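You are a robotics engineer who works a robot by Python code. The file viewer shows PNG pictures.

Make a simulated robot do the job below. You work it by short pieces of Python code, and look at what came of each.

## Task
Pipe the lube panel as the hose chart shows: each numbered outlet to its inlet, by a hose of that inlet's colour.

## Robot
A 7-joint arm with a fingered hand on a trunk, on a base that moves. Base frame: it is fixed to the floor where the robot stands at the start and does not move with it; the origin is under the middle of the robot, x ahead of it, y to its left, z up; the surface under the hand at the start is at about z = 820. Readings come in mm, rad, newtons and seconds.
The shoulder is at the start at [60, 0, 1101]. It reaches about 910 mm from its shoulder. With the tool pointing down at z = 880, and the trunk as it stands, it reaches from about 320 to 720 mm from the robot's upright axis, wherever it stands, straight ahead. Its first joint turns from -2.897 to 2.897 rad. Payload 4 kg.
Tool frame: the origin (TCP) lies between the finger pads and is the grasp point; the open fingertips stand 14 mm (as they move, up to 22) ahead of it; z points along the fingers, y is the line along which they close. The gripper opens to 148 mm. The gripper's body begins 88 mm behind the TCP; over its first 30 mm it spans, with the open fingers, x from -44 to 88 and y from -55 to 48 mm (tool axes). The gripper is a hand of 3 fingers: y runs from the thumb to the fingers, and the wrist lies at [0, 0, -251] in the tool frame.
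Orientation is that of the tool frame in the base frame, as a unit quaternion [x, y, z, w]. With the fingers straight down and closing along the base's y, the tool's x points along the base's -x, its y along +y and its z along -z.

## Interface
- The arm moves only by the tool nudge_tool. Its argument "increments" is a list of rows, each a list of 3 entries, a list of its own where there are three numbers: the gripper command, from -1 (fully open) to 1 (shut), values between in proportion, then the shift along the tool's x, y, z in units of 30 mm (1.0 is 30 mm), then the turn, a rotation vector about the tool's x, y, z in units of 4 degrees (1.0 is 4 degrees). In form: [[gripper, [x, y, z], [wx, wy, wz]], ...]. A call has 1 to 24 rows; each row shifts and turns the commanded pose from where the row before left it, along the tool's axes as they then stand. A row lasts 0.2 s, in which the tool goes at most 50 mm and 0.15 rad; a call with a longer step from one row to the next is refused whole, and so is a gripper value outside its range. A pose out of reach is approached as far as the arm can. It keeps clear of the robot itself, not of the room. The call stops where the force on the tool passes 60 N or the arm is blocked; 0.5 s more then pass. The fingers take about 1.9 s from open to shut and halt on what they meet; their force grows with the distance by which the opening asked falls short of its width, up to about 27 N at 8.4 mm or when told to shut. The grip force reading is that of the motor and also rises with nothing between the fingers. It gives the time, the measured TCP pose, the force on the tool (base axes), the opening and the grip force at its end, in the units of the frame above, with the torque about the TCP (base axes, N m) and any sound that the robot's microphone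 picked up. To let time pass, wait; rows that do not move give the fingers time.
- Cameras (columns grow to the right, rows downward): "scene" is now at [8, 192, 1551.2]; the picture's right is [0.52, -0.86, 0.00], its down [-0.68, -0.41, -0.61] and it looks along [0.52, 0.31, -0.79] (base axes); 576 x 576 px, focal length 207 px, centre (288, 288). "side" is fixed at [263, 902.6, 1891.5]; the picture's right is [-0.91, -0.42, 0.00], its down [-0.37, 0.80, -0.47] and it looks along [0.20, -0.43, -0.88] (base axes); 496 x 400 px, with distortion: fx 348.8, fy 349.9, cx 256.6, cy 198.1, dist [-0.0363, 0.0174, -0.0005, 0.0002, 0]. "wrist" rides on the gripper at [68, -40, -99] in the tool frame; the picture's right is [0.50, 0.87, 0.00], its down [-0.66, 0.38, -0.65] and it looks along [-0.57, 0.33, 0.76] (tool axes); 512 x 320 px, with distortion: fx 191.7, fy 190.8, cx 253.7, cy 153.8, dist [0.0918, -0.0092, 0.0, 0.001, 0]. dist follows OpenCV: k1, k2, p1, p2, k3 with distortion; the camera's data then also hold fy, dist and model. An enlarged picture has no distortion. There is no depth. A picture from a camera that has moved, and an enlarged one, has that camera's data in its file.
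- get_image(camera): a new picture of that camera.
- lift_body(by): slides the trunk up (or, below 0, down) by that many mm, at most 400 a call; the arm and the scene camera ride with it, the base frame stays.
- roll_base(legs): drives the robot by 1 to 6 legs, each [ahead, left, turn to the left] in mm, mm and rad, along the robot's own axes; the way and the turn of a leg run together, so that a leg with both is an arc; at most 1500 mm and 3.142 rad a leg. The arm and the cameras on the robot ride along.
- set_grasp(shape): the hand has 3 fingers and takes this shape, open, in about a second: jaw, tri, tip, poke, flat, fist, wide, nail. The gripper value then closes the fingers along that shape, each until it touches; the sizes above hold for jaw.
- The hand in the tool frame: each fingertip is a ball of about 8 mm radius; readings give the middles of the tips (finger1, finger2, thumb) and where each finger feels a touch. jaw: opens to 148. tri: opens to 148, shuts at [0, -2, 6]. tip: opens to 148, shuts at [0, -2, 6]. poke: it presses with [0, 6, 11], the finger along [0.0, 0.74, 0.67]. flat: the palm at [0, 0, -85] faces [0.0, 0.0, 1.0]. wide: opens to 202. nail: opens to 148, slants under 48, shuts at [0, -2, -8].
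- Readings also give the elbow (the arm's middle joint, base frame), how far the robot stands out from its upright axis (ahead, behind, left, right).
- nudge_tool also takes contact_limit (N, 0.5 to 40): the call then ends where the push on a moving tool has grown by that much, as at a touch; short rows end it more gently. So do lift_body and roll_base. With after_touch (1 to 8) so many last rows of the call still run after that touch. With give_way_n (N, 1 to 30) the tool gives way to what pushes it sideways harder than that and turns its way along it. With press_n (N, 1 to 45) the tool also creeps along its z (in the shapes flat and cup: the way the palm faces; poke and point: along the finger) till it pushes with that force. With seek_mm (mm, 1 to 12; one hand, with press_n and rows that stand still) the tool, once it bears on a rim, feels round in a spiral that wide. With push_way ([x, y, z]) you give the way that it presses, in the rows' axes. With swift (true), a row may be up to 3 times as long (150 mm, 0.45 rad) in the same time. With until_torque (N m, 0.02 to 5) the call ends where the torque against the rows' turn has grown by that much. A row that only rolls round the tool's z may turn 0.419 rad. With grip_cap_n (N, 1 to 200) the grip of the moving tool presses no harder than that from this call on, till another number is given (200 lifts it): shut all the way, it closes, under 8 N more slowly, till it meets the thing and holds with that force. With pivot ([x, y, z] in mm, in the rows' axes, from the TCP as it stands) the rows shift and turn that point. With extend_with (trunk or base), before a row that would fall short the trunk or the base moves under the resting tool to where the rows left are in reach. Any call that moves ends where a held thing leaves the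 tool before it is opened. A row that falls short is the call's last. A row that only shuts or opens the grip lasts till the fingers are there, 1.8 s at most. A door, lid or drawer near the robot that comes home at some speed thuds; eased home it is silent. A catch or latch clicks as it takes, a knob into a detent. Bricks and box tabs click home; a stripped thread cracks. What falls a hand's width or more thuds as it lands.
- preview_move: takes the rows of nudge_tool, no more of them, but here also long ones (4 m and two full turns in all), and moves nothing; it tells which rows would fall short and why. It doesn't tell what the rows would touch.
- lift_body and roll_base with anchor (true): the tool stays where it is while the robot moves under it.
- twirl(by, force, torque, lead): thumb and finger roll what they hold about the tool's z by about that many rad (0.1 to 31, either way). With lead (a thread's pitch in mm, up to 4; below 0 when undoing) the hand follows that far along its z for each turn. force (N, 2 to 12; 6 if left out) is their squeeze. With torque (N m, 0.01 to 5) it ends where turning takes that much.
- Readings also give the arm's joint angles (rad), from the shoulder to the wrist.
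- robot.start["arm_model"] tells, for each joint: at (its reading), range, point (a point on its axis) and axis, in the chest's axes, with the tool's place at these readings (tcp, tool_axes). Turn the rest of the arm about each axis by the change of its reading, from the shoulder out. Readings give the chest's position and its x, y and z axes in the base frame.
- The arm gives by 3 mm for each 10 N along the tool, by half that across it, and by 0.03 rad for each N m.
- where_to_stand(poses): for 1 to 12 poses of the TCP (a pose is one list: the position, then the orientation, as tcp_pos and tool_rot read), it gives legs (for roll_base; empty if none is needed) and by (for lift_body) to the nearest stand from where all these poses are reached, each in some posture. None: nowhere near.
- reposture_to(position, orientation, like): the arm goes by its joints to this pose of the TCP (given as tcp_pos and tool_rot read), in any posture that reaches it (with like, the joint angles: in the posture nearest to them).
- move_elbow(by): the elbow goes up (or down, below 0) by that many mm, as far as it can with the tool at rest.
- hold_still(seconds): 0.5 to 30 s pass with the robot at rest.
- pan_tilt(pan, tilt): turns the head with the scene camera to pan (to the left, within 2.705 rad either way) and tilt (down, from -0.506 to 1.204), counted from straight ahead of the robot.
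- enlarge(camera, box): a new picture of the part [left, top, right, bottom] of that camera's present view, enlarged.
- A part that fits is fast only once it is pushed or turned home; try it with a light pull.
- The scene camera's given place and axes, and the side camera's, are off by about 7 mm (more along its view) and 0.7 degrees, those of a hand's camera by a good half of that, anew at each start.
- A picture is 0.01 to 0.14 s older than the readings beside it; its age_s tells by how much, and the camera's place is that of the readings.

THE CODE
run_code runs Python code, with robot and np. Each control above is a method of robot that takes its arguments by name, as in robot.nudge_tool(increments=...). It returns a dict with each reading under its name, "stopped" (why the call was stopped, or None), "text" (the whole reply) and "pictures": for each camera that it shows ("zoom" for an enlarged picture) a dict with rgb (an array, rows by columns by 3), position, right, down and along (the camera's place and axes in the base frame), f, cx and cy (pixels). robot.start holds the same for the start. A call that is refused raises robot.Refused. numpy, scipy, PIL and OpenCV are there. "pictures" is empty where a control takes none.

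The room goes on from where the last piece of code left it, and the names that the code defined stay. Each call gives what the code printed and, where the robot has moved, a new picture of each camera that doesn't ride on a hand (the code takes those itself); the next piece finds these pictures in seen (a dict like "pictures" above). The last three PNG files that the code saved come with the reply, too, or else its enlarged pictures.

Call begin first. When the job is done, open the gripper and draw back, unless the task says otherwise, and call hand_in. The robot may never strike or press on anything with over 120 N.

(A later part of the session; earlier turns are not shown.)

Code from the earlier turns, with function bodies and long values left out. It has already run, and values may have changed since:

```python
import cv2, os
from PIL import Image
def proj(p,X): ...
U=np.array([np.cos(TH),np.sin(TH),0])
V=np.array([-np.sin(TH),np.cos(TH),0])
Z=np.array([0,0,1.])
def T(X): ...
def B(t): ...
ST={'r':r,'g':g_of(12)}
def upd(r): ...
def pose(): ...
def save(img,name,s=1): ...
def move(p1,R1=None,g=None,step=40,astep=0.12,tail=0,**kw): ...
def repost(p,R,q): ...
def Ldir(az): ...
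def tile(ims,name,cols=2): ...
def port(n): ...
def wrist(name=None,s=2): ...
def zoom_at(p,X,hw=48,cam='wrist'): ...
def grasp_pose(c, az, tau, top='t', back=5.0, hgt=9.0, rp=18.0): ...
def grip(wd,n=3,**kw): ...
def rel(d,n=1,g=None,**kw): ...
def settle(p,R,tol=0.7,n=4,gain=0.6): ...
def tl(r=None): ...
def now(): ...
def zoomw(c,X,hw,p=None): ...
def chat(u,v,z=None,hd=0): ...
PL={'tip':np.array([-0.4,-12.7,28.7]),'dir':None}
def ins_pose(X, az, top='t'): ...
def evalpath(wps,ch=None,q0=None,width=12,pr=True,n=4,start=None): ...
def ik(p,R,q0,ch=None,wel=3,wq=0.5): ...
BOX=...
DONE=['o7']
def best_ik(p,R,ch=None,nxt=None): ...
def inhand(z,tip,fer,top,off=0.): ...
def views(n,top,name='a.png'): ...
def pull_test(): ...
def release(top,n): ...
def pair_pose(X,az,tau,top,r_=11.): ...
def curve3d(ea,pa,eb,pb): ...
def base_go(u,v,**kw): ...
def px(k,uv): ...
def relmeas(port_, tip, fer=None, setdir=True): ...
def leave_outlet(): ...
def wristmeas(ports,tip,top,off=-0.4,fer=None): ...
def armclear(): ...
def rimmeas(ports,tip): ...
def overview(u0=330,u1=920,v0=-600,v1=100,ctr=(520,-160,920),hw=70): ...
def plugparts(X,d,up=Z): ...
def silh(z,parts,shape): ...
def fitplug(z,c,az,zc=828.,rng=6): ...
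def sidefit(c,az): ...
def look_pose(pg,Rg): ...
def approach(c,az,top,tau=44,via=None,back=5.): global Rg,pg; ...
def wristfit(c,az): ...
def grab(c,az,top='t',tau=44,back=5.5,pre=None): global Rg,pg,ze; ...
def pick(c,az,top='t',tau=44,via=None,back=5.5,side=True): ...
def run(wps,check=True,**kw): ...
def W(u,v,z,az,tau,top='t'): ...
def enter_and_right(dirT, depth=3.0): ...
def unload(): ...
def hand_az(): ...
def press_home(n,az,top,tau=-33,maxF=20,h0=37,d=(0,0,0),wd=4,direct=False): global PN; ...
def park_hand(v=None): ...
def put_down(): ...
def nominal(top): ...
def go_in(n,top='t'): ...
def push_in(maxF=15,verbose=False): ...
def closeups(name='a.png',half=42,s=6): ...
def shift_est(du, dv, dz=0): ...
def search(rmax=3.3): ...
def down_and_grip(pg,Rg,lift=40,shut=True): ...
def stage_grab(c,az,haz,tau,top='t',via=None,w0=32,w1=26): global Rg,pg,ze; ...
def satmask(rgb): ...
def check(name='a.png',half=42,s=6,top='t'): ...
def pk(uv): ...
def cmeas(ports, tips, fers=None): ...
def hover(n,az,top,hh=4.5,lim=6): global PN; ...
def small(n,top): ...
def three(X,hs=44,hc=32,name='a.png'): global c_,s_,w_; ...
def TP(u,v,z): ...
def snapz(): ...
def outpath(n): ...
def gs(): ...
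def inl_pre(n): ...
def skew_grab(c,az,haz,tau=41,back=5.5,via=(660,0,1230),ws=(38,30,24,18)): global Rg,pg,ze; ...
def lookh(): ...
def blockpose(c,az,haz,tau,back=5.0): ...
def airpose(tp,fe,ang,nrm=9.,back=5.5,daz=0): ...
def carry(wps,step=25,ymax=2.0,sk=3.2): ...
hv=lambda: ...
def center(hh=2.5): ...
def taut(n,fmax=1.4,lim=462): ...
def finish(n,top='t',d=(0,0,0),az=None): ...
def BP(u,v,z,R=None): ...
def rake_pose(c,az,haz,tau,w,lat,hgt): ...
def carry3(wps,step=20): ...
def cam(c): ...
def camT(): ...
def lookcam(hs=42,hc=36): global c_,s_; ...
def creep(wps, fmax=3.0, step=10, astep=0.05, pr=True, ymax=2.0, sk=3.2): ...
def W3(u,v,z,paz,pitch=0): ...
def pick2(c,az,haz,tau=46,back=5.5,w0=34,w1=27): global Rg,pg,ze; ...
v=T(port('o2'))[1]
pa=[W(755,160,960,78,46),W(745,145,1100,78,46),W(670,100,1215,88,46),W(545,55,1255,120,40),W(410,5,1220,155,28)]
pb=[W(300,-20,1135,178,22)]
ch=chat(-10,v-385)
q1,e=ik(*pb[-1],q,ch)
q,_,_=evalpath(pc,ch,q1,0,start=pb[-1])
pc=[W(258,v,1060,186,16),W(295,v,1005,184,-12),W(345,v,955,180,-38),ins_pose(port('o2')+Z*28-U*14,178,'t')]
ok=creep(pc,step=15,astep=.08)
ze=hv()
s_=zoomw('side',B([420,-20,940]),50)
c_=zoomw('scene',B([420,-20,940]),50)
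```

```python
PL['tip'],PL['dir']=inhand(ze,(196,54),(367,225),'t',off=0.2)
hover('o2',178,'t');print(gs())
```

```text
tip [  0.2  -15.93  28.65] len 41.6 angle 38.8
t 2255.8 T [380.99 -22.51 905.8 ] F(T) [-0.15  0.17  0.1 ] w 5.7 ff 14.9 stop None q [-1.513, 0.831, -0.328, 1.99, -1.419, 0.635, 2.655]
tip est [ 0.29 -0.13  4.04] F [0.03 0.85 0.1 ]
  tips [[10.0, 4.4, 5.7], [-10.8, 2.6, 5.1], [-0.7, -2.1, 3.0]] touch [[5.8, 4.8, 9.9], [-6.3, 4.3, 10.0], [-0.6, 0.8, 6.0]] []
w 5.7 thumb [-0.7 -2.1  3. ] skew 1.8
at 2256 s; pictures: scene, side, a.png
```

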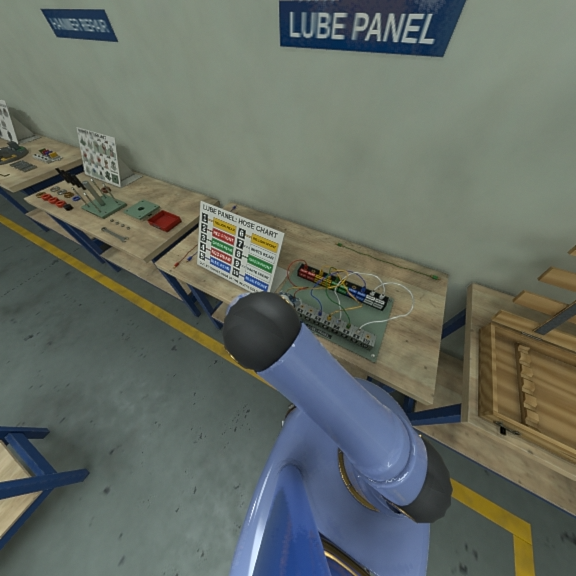

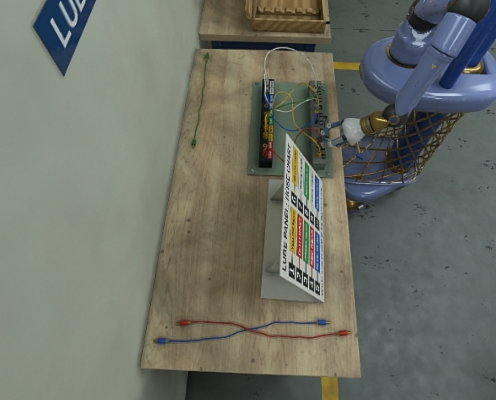

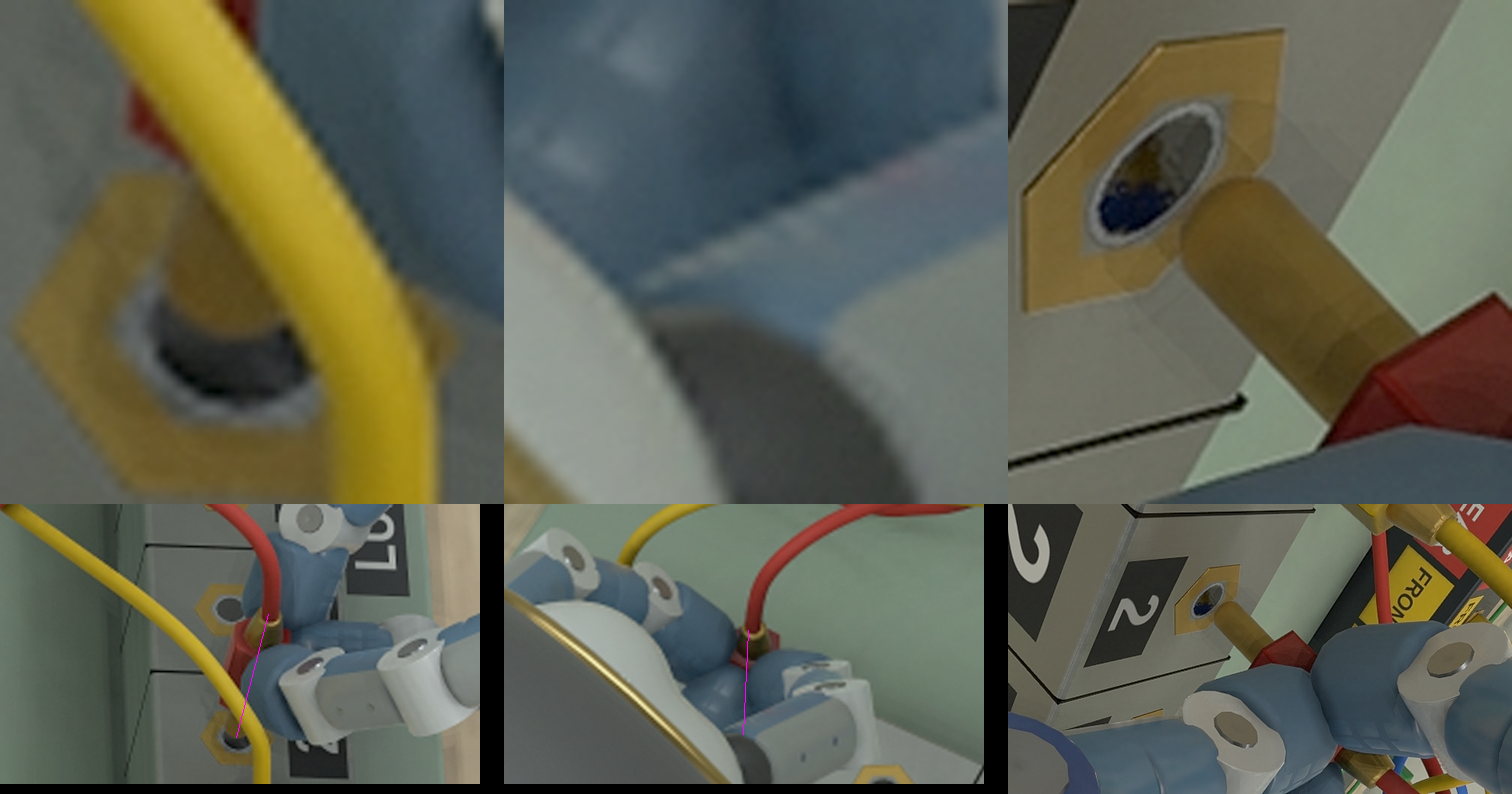

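```python
cmeas([(233,338),(1158,172)],[(227,282),(1228,222)],[(270,615),(752,629)])
center(2.0);check();print(gs())
```

```text
tip [0.95 0.14 3.92] [0.06, 0.06] was [ 0.29 -0.13  4.04]
fer [ 0.25 -0.43 48.31] [0.68, 0.68] len 44.4 dir [ 0.02  0.01 -1.  ]
centre [0.32 0.17 0.92] 3
tip est [0.28 0.08 1.02] F [ 0.44  0.79 -0.5 ]
  tips [[10.0, 4.4, 5.7], [-10.8, 2.6, 5.1], [-0.7, -2.1, 3.0]] touch [[5.9, 4.6, 10.6], [-5.8, 4.5, 10.0], [0.1, 0.5, 5.9]] []
w 5.7 thumb [-0.7 -2.1  3. ] skew 1.8
at 2259 s; pictures: scene, side, a.png
```

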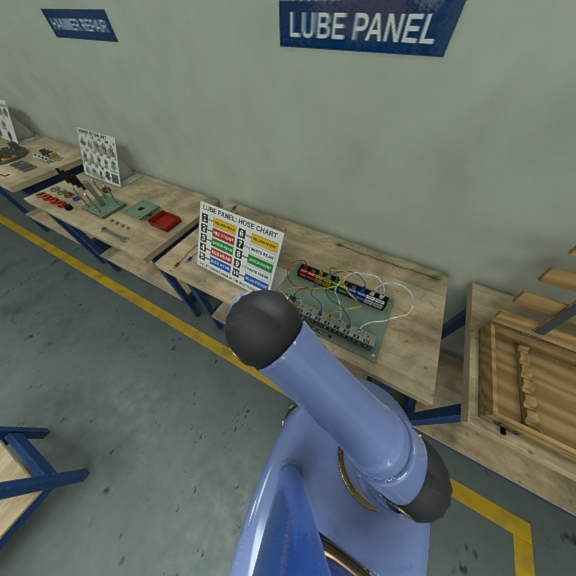

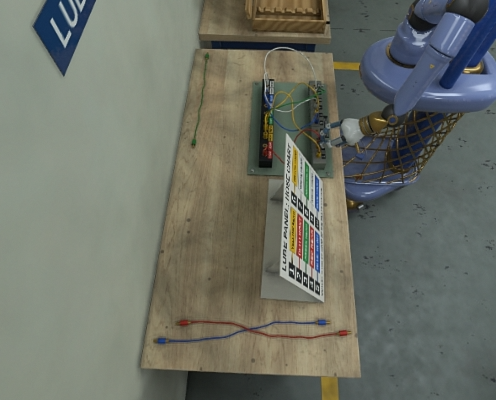

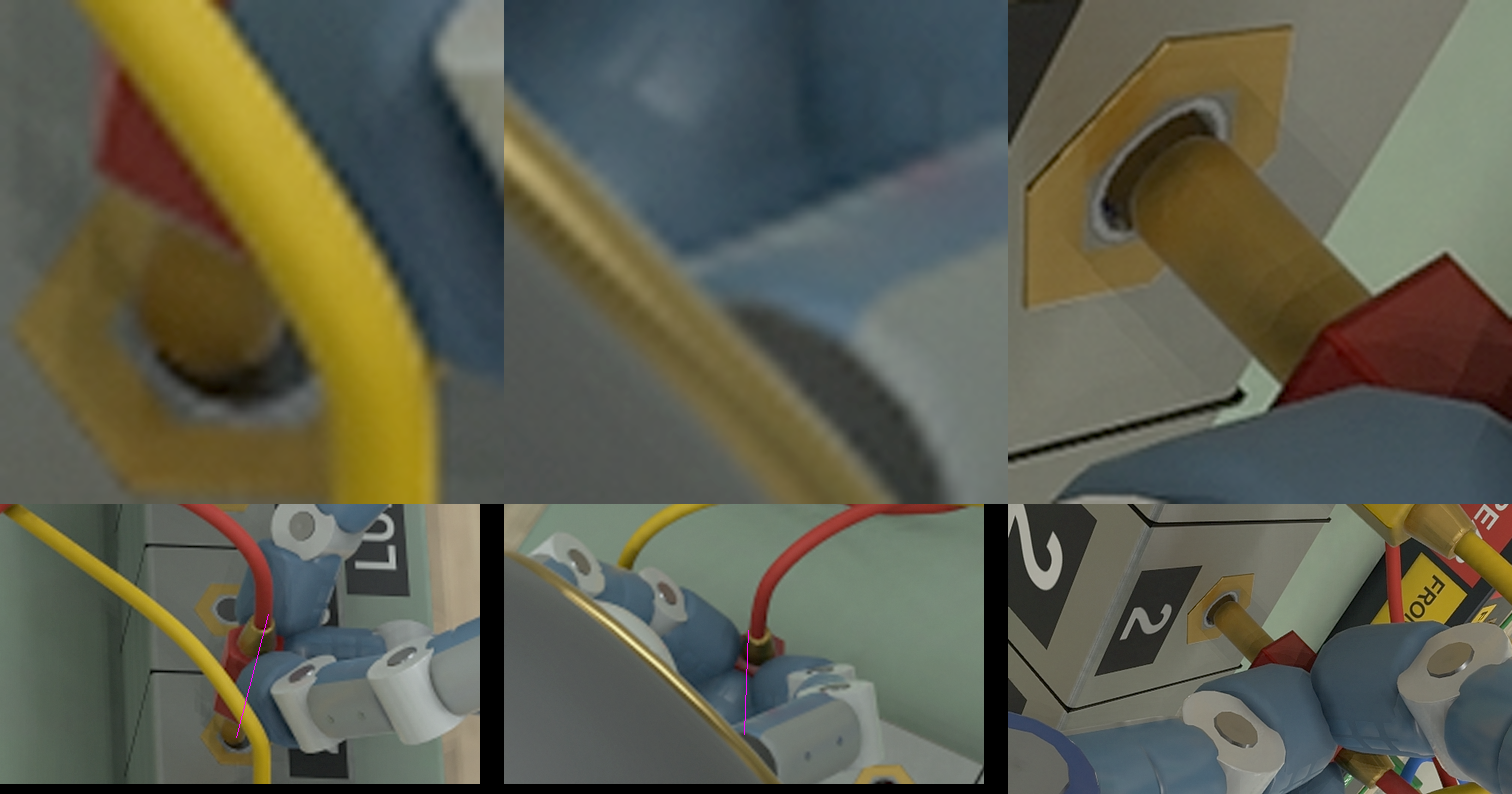

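```python
cmeas([(233,338),(1162,169)],[(211,318),(1186,186)])
center(1.2)
finish('o2','t',az=178)
```

```text
tip [ 1.09 -0.37  0.91] [0.01, 0.01] was [0.28 0.08 1.02]
centre [0.22 0.18 0.72] 0
nosnap 0.6:-0.5 -1.1:0.7 -1.1:-0.1 -2.4:1.9 -4.3:2.7 -4.5:4.0 -4.8:2.7 -6.0:3.3 -7.3:5.2 -7.1:6.4 -9.9:9.1 -9.9:10.4 -10.8:11.7 -13.3:11.4 -14.7:10.9 -17.7:8.9 [  1.17  -0.8  -17.66] [-1.92  0.58  8.9 ]
released o2 [-0.48 -0.12  0.4 ] None
(array([-0.3,  0.2, -0.5]), np.float64(0.5)) [-0.16  0.39  0.4 ]
37.1:0.1 37.4:3.0 34.5:3.2 34.6:5.0 33.4:5.1 31.4:3.1 31.4:3.6 29.0:4.5 28.8:6.5 28.5:7.9 27.7:7.8 27.2:14.2 27.4:14.2 27.1:19.7 26.4:21.0 [-2.48 -2.33 21.  ]
  tips [[8.4, 6.2, 6.0], [-8.3, 6.1, 6.2], [-0.2, -9.8, 6.3]] touch [[5.7, 4.3, 9.7], [-6.0, 4.4, 10.3], None] []
o2 press failed ['o7', 'i10', 'i9', 'o9', 'i4', 'o1', 'i3', 'o6', 'i8', 'o5', 'i1', 'i5', 'o8'] {'plugs': 99}
at 2287 s; pictures: scene, side, a.png
```

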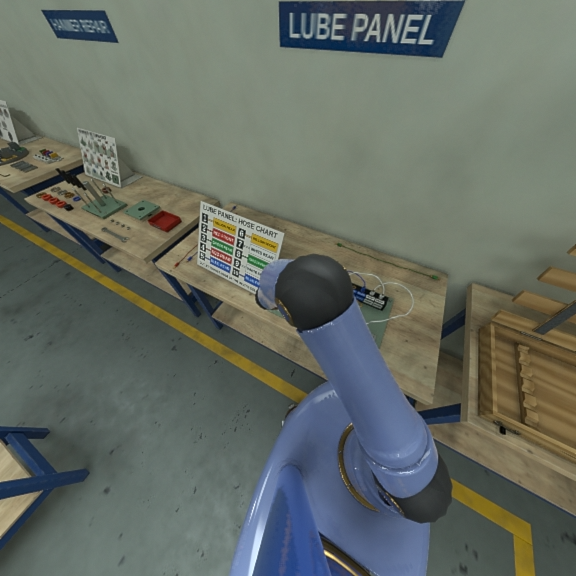

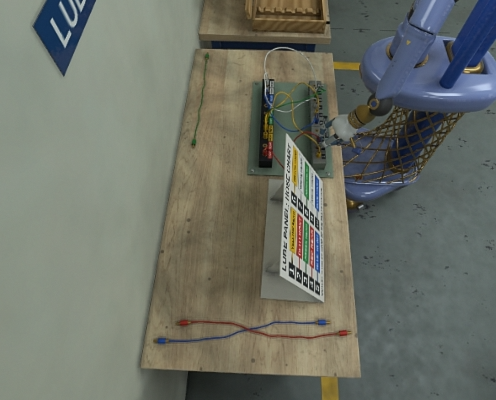

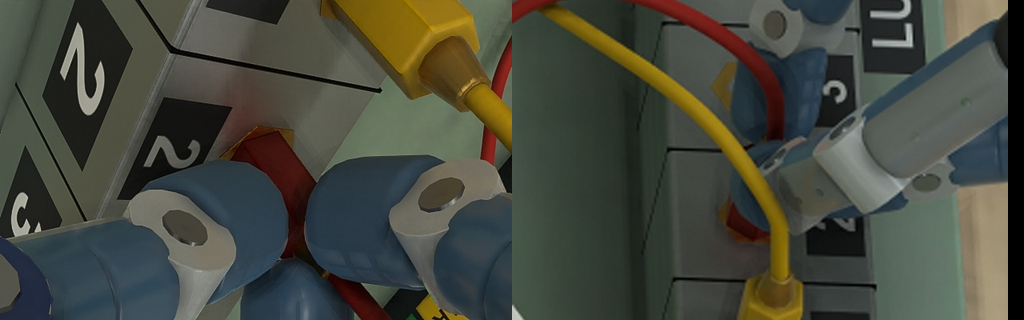

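```python
L=Ldir(178);rel(Z*4,1);print(T(ST['r']['ft_force']));grip(15,2);rel(L*14+Z*6,3);now();views('o2','t')
```

```text
[-0.77 -0.55 13.9 ]
at 2291 s; pictures: scene, side, a.png
```

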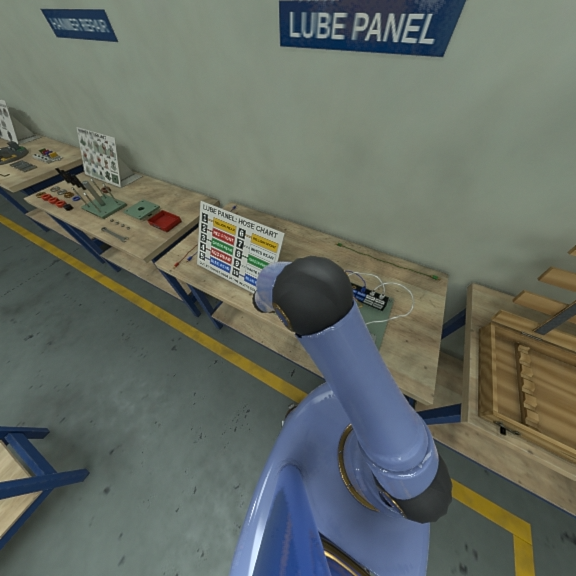

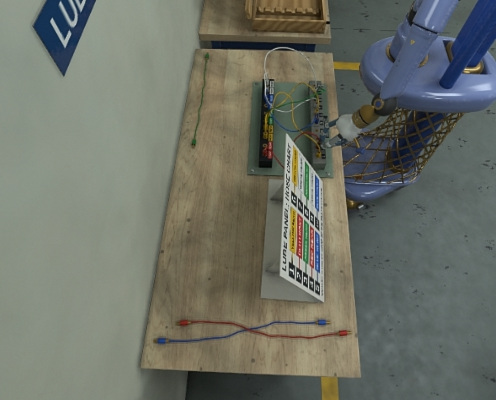

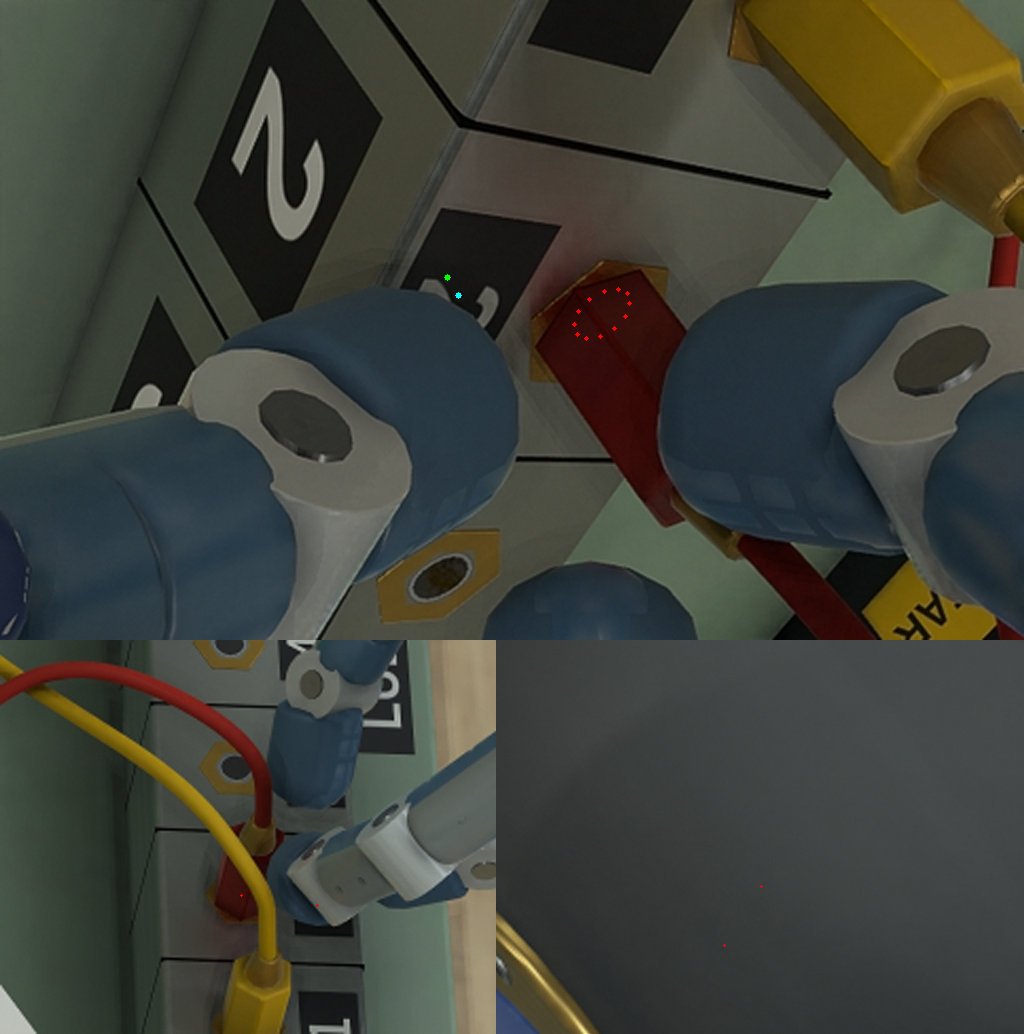

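```python
HEARD=[]
def upd(r):
    ST['r']=r
    if r.get('heard'): HEARD.append((r['time'],r['heard']));print('  [heard %s at %.1f]'%(r['heard'],r['time']))
    return r
rel(L*25+Z*10,3);now()
e2=zoomw('side',port('o2')+Z*15+V*19,10);im=cv2.resize(e2['rgb'],None,fx=2,fy=2,interpolation=cv2.INTER_CUBIC)
for n in('o1','o2'):
    for h_ in(0,22,30):
        uv=(proj(e2,port(n)+Z*h_)[0]+.5)*2-.5;cv2.circle(im,(int(round(uv[0])),int(round(uv[1]))),2,(255,0,255),-1)
w_=wrist();z=zoom_at(w_,port('o2')+Z*12+V*19,75);im2=cv2.resize(z['rgb'],None,fx=2,fy=2,interpolation=cv2.INTER_CUBIC)
for n in('o1','o2'):
    for h_ in(0,22,30):
        uv=(proj(z,port(n)+Z*h_)[0]+.5)*2-.5;cv2.circle(im2,(int(round(uv[0])),int(round(uv[1]))),2,(255,0,255),-1)
tile([im,im2],'a.png')
```

```text
at 2293 s; pictures: scene, side
```

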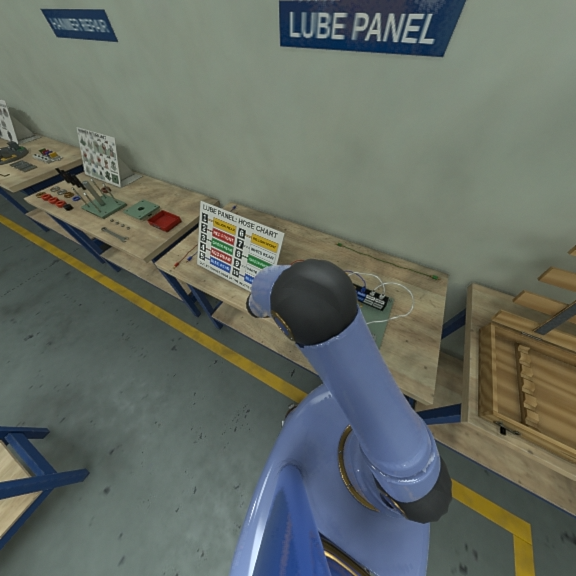

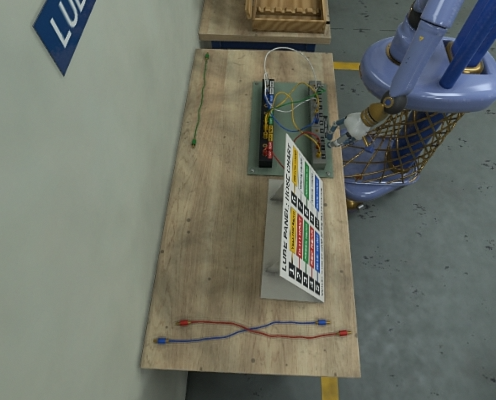

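```python
import os;print(os.getcwd(),im.shape,im2.shape)
tile([im[100:700,200:800],im2[:,:]],'b.png')
```

```text
/workdir/runs/start0 (788, 992, 3) (640, 1024, 3)
at 2293 s; pictures: none, as the robot has not moved
```

```python
print([(f,os.path.getsize(f)) for f in os.listdir('.') if f.endswith('.png')][-10:])
Image.fromarray(im).save('c.png')
```

```text
[('w2.png', 570698), ('a.png', 1220532), ('top.png', 435030), ('w.png', 525602), ('z.png', 945152), ('z2.png', 329961), ('b.png', 918474)]
at 2293 s; pictures: c.png
```

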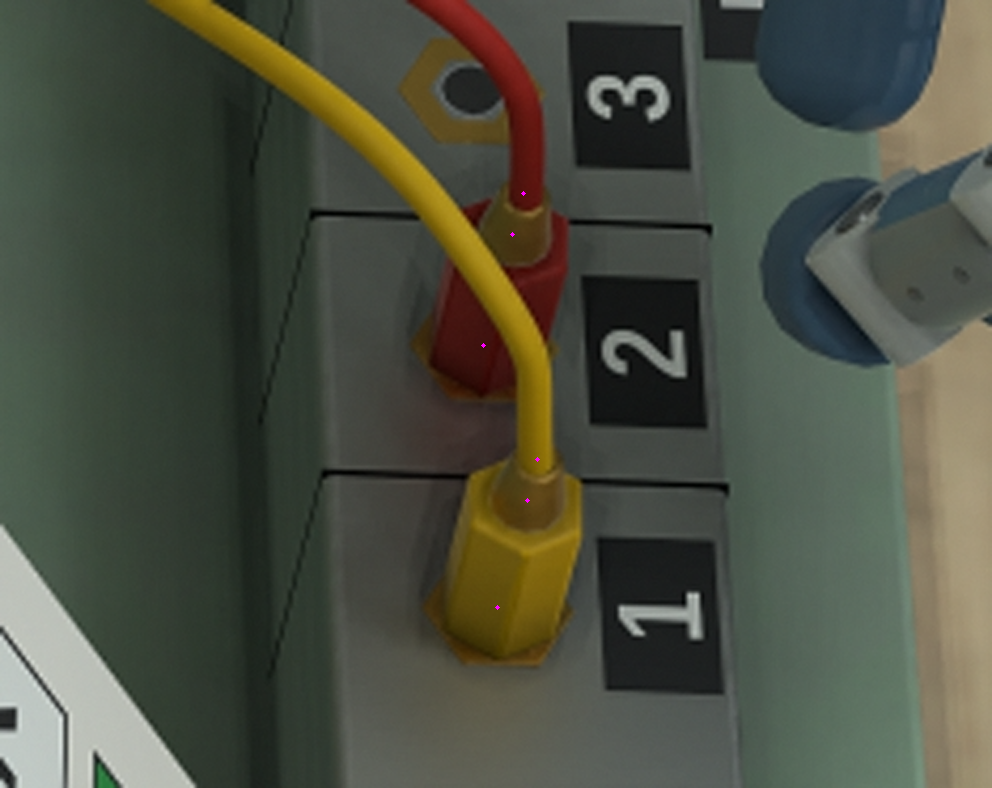

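```python
PN=port('o2')
PL['tip']=np.array([0.2,-13.0,26.0]);a_=np.radians(42);PL['dir']=np.array([0,-np.cos(a_),np.sin(a_)])
p1,R1=ins_pose(PN-Z*14,178,'t');print(T(p1),T(pose()[0]));evalpath([(p1+L*20+Z*8,R1),(p1,R1)],width=20)
```

```text
[382.42 -22.35 884.26] [347.34 -19.07 912.8 ]
[362. -22. 892.] [-1.26  0.8  -0.    2.   -1.53  0.8   2.68] m 0.32 e 0.1 {'h_oblock': 3, 'h_plugs': 12}
[382. -22. 884.] [-1.21  0.83 -0.    1.97 -1.57  0.78  2.68] m 0.32 e 0.1 {'h_oblock': -12, 'h_plugs': -4}
at 2293 s; pictures: none, as the robot has not moved
```

```python
def hose_pull(n,az,h0=38,Fp=4.5):
    global PN
    PN=port(n);L=Ldir(az);p1,R1=pair_pose(PN+Z*h0+L*1.0,az,-33,'t',10.)
    grip(15,1);move(p1+L*20+Z*4,R1,step=12,astep=.06);move(p1,R1,step=5,astep=.04);settle(p1,R1,tol=.9)
    grip(0,3);now();z0=pose()[0][2];log=[];f0=T(ST['r']['ft_force'])[2]
    for i in range(9):
        r=rel(Z*1.2,1);F=T(r['ft_force']);log.append((pose()[0][2]-z0,F[2]))
        if F[2]<-Fp: break
    print('f0 %.1f'%f0,' '.join('%.1f:%.1f'%x for x in log),gs());tl()
    rel(-Z*1.2*(i+1)*.6,1);grip(15,2);rel(L*35+Z*15,3);now()
def heights(ns,hw=10,name='a.png'):
    X_=np.mean([port(n) for n in ns],0)+Z*15
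    e2=zoomw('side',X_,hw);im=cv2.resize(e2['rgb'],None,fx=1.6,fy=1.6,interpolation=cv2.INTER_CUBIC)
    for n in ns:
        for h_ in(0,22,30):
            uv=(proj(e2,port(n)+Z*h_)[0]+.5)*1.6-.5;cv2.circle(im,(int(round(uv[0])),int(round(uv[1]))),2,(255,0,255),-1)
    save(im,name)
hose_pull('o2',178);heights(['o1','o2'])
```

```text
f0 1.7 0.3:0.7 0.8:-1.1 2.8:-5.3 w 0.0 thumb [-0.4 -3.3  5.9] skew -0.2
  tips [[4.5, 3.7, 7.4], [-4.7, 3.9, 7.6], [-0.4, -3.3, 5.9]] touch None []
at 2303 s; pictures: scene, side, a.png
```

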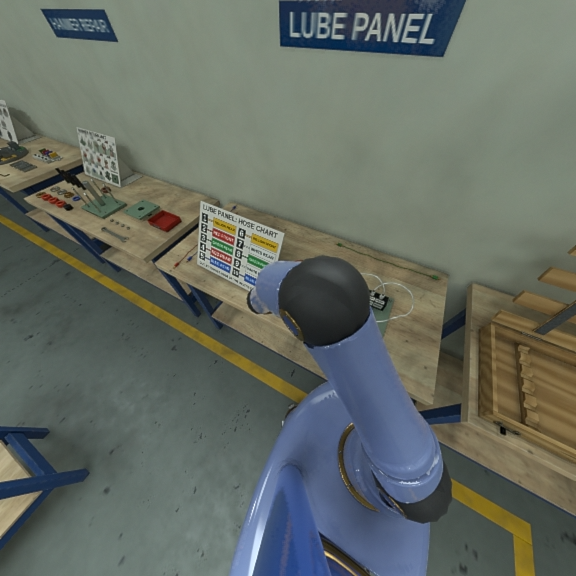

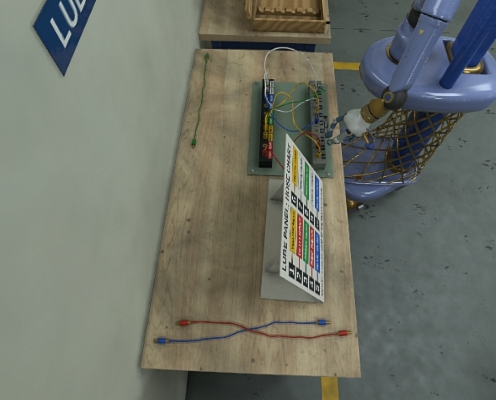

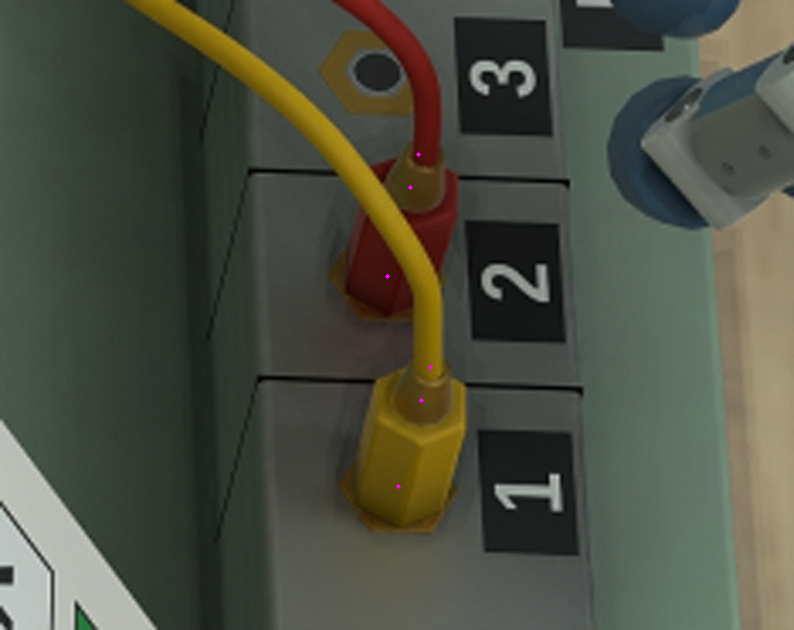

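```python
DONE.append('o2')
creep([(pose()[0]+Z*60-U*15,pose()[1]),W(340,-80,1170,190,-15)],step=30,astep=.12,ymax=99,sk=99)
park_hand();upd(robot.pan_tilt(pan=0.3,tilt=0.95));now();overview(ctr=(500,-160,920),hw=62)
```

```text
[335. -19. 987.] [-0.5  0.2  0.1] w 15.2 thumb [  0.1 -15.2   5.9] skew 0.2
[ 339.  -80. 1170.] [1.  0.6 0.4] w 15.2 thumb [  0.1 -15.2   5.9] skew 0.2
at 2313 s; pictures: scene, side, a.png
```

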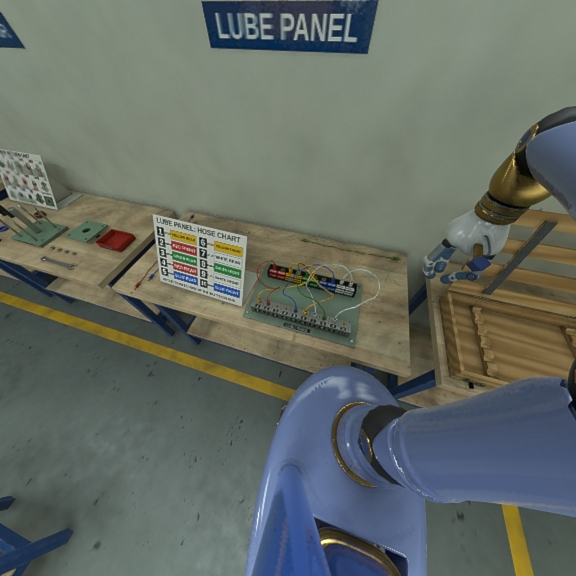

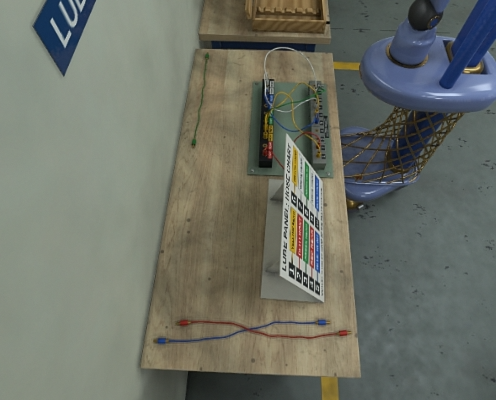

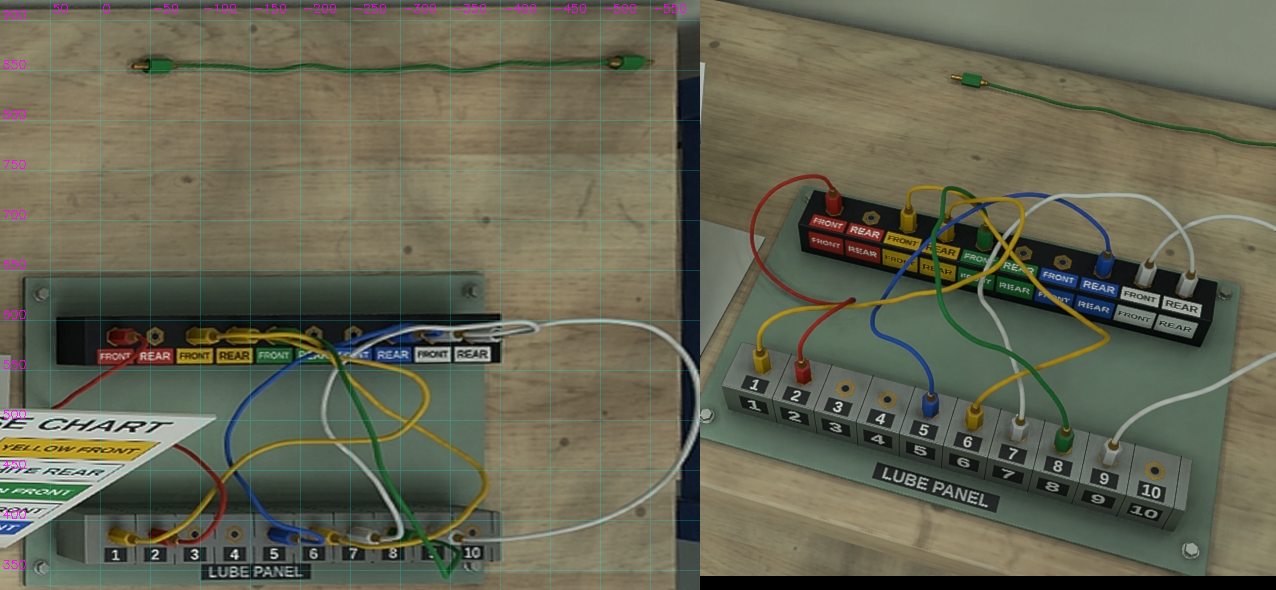

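```python
c,az=sidefit([855,-57],90)
for bv,haz in((-205,55),(-205,58),(-205,52)):
    ch=chat(58,bv);pg,Rg=grasp_pose(c,haz,46,'t',back=2,hgt=8.5);ph=B([680,-80,1200]);qg=best_ik(ph,Rg,ch);print(bv,haz,qg)
    if qg is not None: evalpath([(pg+Z*130,Rg),(pg,Rg),W(820,10,855,62,46),W(770,100,855,68,46),W(715,195,855,66,46)],ch,qg,33,start=(ph,Rg))
```

```text
side fit [853.79 -56.59] 89.5 q 0.66
-205 55 [0.06 0.33 0.02 1.6  0.86 0.92 1.7 ]
[854. -57. 970.] [-0.    1.16 -0.    0.85  0.92  0.84  1.65] m 0.81 e 0.4 {'h_wall': 2}
[854. -57. 840.] [-0.    1.43 -0.    0.7   1.02  0.77  1.5 ] m 0.63 e 0.8 {'h_wall': 2, 'h_table': -2}
[820.  10. 855.] [-0.09  1.33  0.    0.86  1.07  0.76  1.41] m 0.66 e 0.7 {'h_table': 2, 'h_wall': 8}
[770. 100. 855.] [-0.23  1.26  0.    1.02  1.16  0.69  1.31] m 0.75 e 0.5 {'h_table': 13}
[715. 195. 855.] [-0.42  1.18 -0.    1.2   1.39  0.51  1.22] m 0.83 e 0.3 {'h_table': 13, 'a_chart': 49}
-205 58 [0.08 0.35 0.02 1.56 0.86 0.97 1.66]
[854. -57. 970.] [ 0.01  1.2  -0.    0.76  0.89  0.91  1.65] m 0.73 e 0.5 {'h_wall': -2}
[854. -57. 840.] [ 0.01  1.48 -0.    0.6   0.97  0.84  1.53] m 0.56 e 1.0 {'h_wall': -2, 'h_table': -2}
[820.  10. 855.] [-0.09  1.33 -0.    0.86  1.07  0.76  1.41] m 0.63 e 0.8 {'h_table': 2, 'h_wall': 5}
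[770. 100. 855.] [-0.23  1.26  0.    1.02  1.16  0.69  1.31] m 0.75 e 0.5 {'h_table': 13}
[715. 195. 855.] [-0.42  1.18 -0.    1.2   1.39  0.51  1.22] m 0.83 e 0.3 {'h_table': 13, 'a_chart': 49}
-205 52 [0.05 0.31 0.02 1.63 0.86 0.87 1.74]
[854. -57. 970.] [-0.01  1.12 -0.    0.92  0.94  0.78  1.66] m 0.88 e 0.4 {'h_wall': 6}
[854. -57. 840.] [-0.01  1.39 -0.    0.79  1.06  0.7   1.48] m 0.67 e 0.6 {'h_wall': 6, 'h_table': -2}
[820.  10. 855.] [-0.09  1.33  0.    0.86  1.07  0.76  1.41] m 0.68 e 0.6 {'h_table': 2, 'h_wall': 11}
[770. 100. 855.] [-0.23  1.26  0.    1.02  1.16  0.69  1.31] m 0.75 e 0.5 {'h_table': 13}
[715. 195. 855.] [-0.42  1.18 -0.    1.2   1.39  0.51  1.22] m 0.83 e 0.3 {'h_table': 13, 'a_chart': 49}
at 2313 s; pictures: 3259_zoom.png
```

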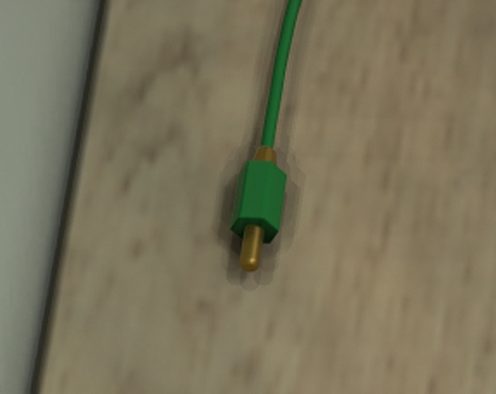

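```python
print(BOX)
cr,azr=sidefit([858,-530],-90)
for bv,haz in((-380,-56),(-380,-52),(-380,-60)):
    ch=chat(58,bv);pg,Rg=grasp_pose(cr,haz,46,'t',back=3,hgt=8.5);ph=B([680,-480,1200]);qg=best_ik(ph,Rg,ch);print(bv,haz,qg)
    if qg is not None: evalpath([(pg+Z*130,Rg),(pg,Rg)],ch,qg,36,start=(ph,Rg))
for tau,haz in((52,54),(56,54)):
    ch=chat(58,-205);pg,Rg=grasp_pose(c,haz,tau,'t',back=3,hgt=8.5);ph=B([680,-80,1200]);qg=best_ik(ph,Rg,ch);print(tau,haz,qg)
    if qg is not None: evalpath([(pg+Z*130,Rg),(pg,Rg)],ch,qg,33,start=(ph,Rg))
```

```text
{'table': ([290, -585, 700], [915, 720, 821.0]), 'wall': ([910, -2000, 0], [1500, 2000, 3000]), 'oblock': ([365, -355, 800], [415, 46, 871.2]), 'iblock': ([556, -355, 800], [606, 46, 871.2]), 'plate': ([333, -386, 800], [645, 77, 827.5]), 'chartfoot': ([370, 88, 800], [585, 525, 825])}
side fit [ 857.53 -524.84] -91.0 q 0.62
-380 -56 [-0.13  0.34 -0.02  1.58 -0.86  0.98 -1.65]
[ 857. -524.  970.] [-0.01  1.19 -0.    0.79 -0.89  0.88 -1.66] m 0.75 e 0.5 {}
[ 857. -524.  840.] [-0.01  1.47 -0.    0.63 -0.98  0.81 -1.53] m 0.59 e 0.9 {'h_table': -2}
-380 -52 [-0.11  0.31 -0.02  1.62 -0.86  0.91 -1.7 ]
[ 857. -524.  970.] [ 0.    1.14 -0.    0.89 -0.92  0.79 -1.67] m 0.85 e 0.4 {}
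[ 857. -524.  840.] [ 0.    1.41 -0.    0.75 -1.04  0.71 -1.51] m 0.65 e 0.7 {'h_table': -2}
-380 -60 [-0.14  0.38 -0.02  1.53 -0.86  1.05 -1.6 ]
[ 857. -524.  970.] [-0.02  1.25 -0.    0.66 -0.86  0.98 -1.67] m 0.62 e 0.7 {}
[ 857. -524.  840.] [-0.02  1.55 -0.    0.44 -0.91  0.92 -1.58] m 0.41 e 1.9 {'h_table': -2}
52 54 [0.1  0.31 0.03 1.69 1.03 0.88 1.53]
[853. -58. 970.] [ 0.02  1.13 -0.    0.97  1.13  0.8   1.44] m 0.93 e 0.3 {'h_wall': 11}
[853. -58. 840.] [0.02 1.42 0.   0.8  1.25 0.75 1.28] m 0.64 e 0.6 {'h_wall': 11, 'h_table': -2}
56 54 [ 0.09  0.31 -0.01  1.73  1.17  0.89  1.41]
[852. -59. 970.] [ 0.04  1.13 -0.    1.01  1.26  0.81  1.31] m 0.92 e 0.3 {}
[852. -59. 840.] [0.04 1.43 0.   0.83 1.37 0.78 1.15] m 0.63 e 0.6 {'h_table': -2}
at 2313 s; pictures: 3261_zoom.png
```

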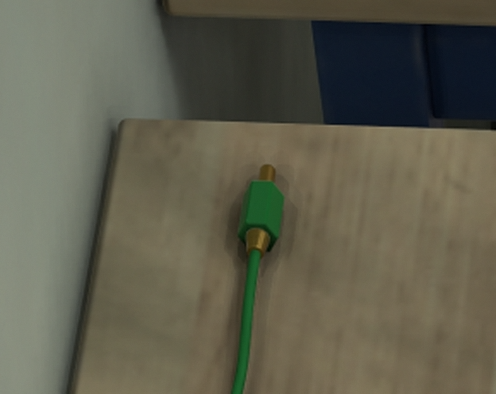

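```python
base_go(58,-205);grip(30,1,grip_cap_n=15)
stage_grab(c,az,54,51,'t',via=(680,-80,1200),w0=40,w1=33);print(gs(),armclear())
```

```text
base (array([  31.76, -209.72, 1144.7 ]), np.float64(0.12603550006228756)) None [105.6, -180.2, 0.392]
base (array([  56.78, -209.15, 1145.4 ]), np.float64(-0.03571833816320175)) None [130.8, -170.1, 0.394]
side fit [853.79 -56.59] 89.5 q 0.66
[854. -56. 970.] [ 0.    1.14 -0.    0.94  1.09  0.79  1.49] m 0.90 e 0.4 {'h_wall': 8}
[854. -56. 840.] [ 0.    1.42 -0.    0.78  1.2   0.74  1.33] m 0.64 e 0.7 {'h_wall': 8, 'h_table': -2}
(array([-0.1,  0. ,  0.8]), np.float64(0.4))
down [ 0.03 -0.47  0.93] [ 0.42 -0.28  1.6 ] tips z [827.7  828.27 857.19]
held: w 8.0 ff 15.4 [[11.5, 3.5, 4.1], [-11.6, 5.4, 4.5], [-0.3, -1.5, 1.8]] [[5.5, 6.1, 7.4], [-6.7, 7.0, 10.5], [0.3, 2.1, 5.2]] None
w 8.0 thumb [-0.3 -1.5  1.8] skew -1.9 {'plugs': 99}
at 2337 s; pictures: scene, side, a.png
```

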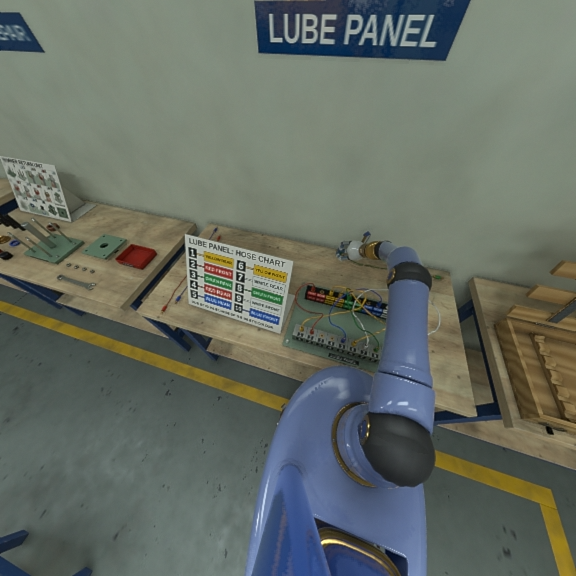

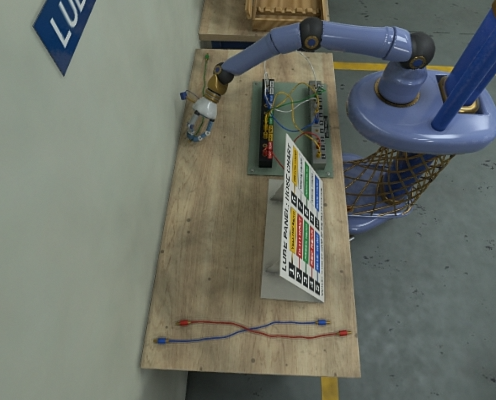

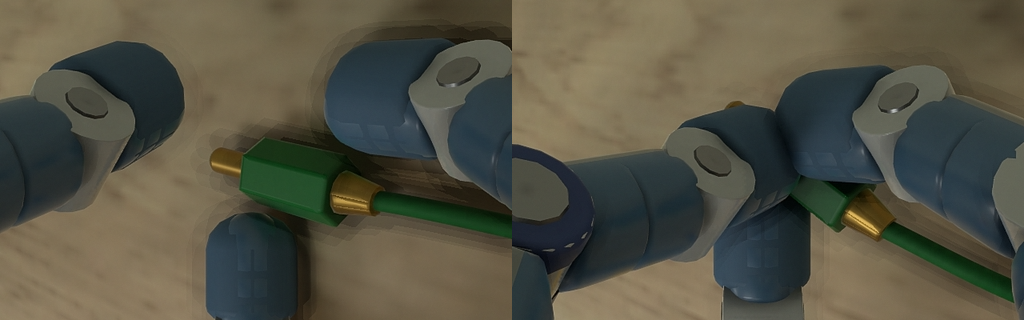

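```python
path=[W(828,-5,850,57,50),W(780,80,850,66,48),W(740,150,850,72,48),W(708,205,848,74,47)]
evalpath(path,width=0)
ok=creep(path,step=15,astep=.08,ymax=3,sk=4)
if ok: put_down()
run([W(700,150,1000,70,40),W(620,-20,1200,40,20)]);overview(330,920,-600,300,ctr=(700,-50,830),hw=80)
```

```text
[828.  -5. 850.] [-0.07  1.32 -0.    0.94  1.26  0.7   1.26] m 0.71 e 0.5 {'h_wall': 14, 'h_table': 14}
[780.  80. 850.] [-0.2   1.28 -0.    1.02  1.24  0.69  1.24] m 0.75 e 0.4 {'h_table': 14}
[740. 150. 850.] [-0.31  1.26 -0.    1.06  1.26  0.68  1.21] m 0.79 e 0.4 {'h_table': 14}
[708. 205. 848.] [-0.42  1.25  0.    1.09  1.28  0.62  1.24] m 0.80 e 0.4 {'h_table': 12}
[829.  -5. 850.] [ 0.3  0.9 -1. ] w 8.0 thumb [-0.3 -1.5  1.8] skew -1.9
[781.  81. 852.] [0.3 0.9 1.2] w 8.0 thumb [-0.3 -1.5  1.8] skew -1.9
[741. 151. 851.] [0.2 0.2 0. ] w 8.1 thumb [-0.1 -1.4  2.3] skew -1.9
[707. 206. 848.] [-0.8 -0.3  0.1] w 8.1 thumb [-0.1 -1.4  2.3] skew -1.9
put [0.6 0.4 1.4] True [833.42 831.81 838.18]
t 2356.2 T [ 620.6   -19.69 1200.7 ] F(T) [-0.53  0.55  0.2 ] w 29.9 ff 0.0 stop None q [-0.648, 0.323, -0.464, 1.445, 0.337, 1.108, 2.56]
at 2356 s; pictures: scene, side, a.png
```

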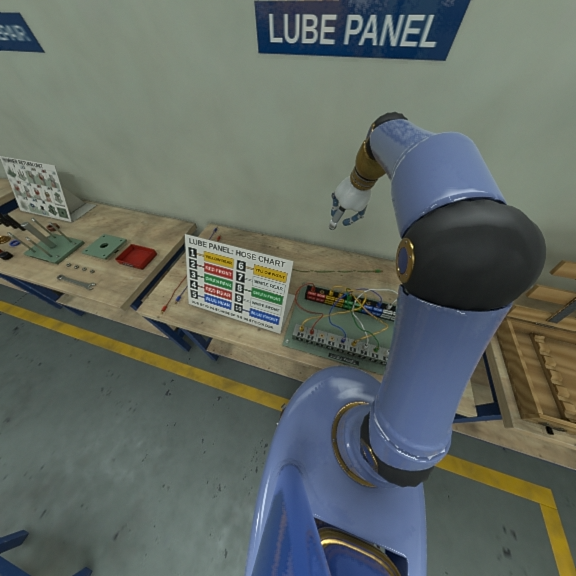

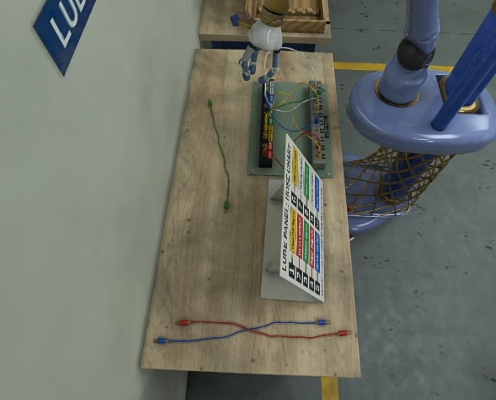

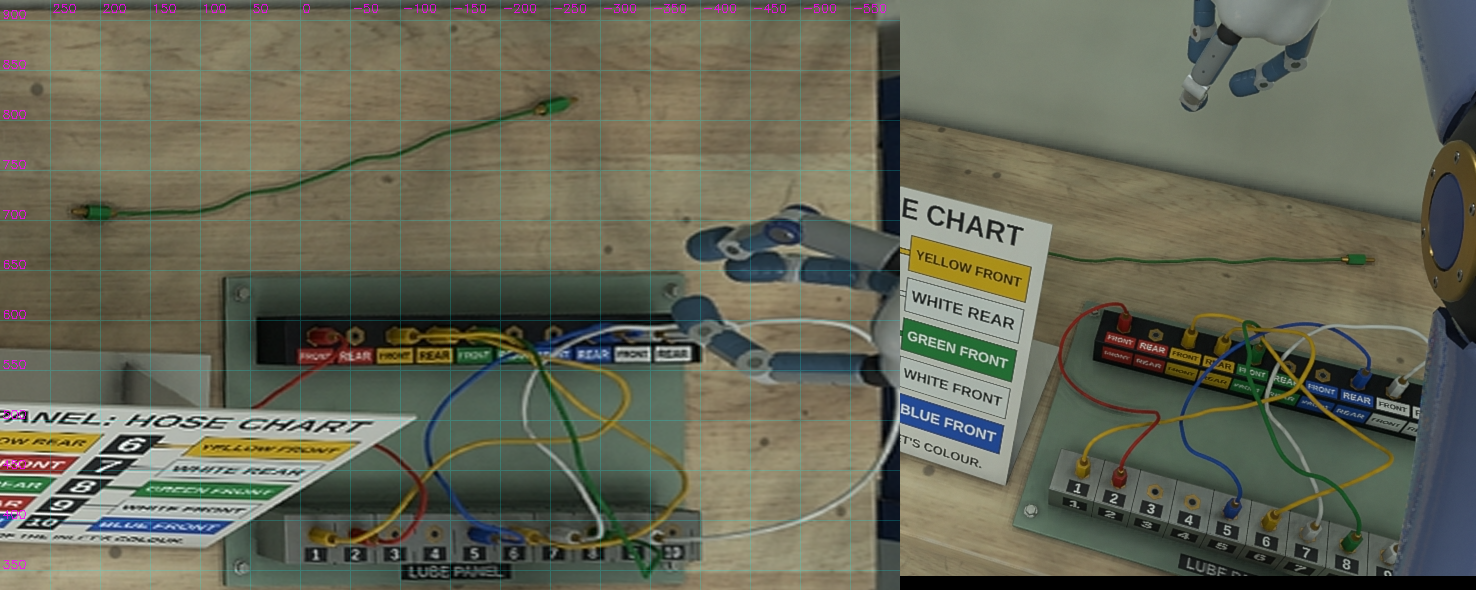

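```python
c,az=sidefit([816,-257],-75)
haz=-66
pg,Rg=grasp_pose(c,haz,46,'t',back=5.5,hgt=8.5);ph=B([700,-280,1200]);qg=best_ik(ph,Rg);print(qg)
q,m,e=evalpath([(pg+Z*130,Rg),(pg,Rg)],None,qg,27,start=(ph,Rg))
if e<2.5:
    repost(ph,Rg,qg);move(pg+Z*130,Rg,step=30);print(armclear(),T(ST['r']['ft_force']))
    pick2(c,az,haz,back=5.5,w0=32,w1=25)
```

```text
side fit [ 813.33 -250.23] -74.8 q 0.67
[-0.19  0.5  -0.02  1.32 -0.83  1.22 -1.55]
[ 812. -247.  970.] [-0.2   1.15 -0.    0.85 -0.89  1.12 -1.39] m 0.81 e 0.5 {}
[ 812. -247.  840.] [-0.2   1.43 -0.    0.71 -0.95  1.04 -1.27] m 0.63 e 0.8 {'h_table': -1}
{'plugs': 99} [-0.05  0.13 -0.2 ]
[ 812. -247.  880.] [-0.2   1.33 -0.    0.78 -0.93  1.06 -1.29] m 0.73 e 0.6 {}
[ 812. -247.  840.] [-0.2   1.43 -0.    0.7  -0.94  1.04 -1.27] m 0.63 e 0.8 {'h_table': 0}
wrist fit [ 812.94 -250.8 ] -74.6 q 0.82 shift [-0.39 -0.57]
(array([ 0.2, -0.7,  0.3]), np.float64(0.3))
down [1.5  1.39 0.16] [-0.79  0.44  2.8 ] tips z [830.5  829.54 850.93]
held w 5.3 thumb [-0.3 -1.4  3.3] skew -1.9 14.5 None
at 2380 s; pictures: scene, side, a.png
```

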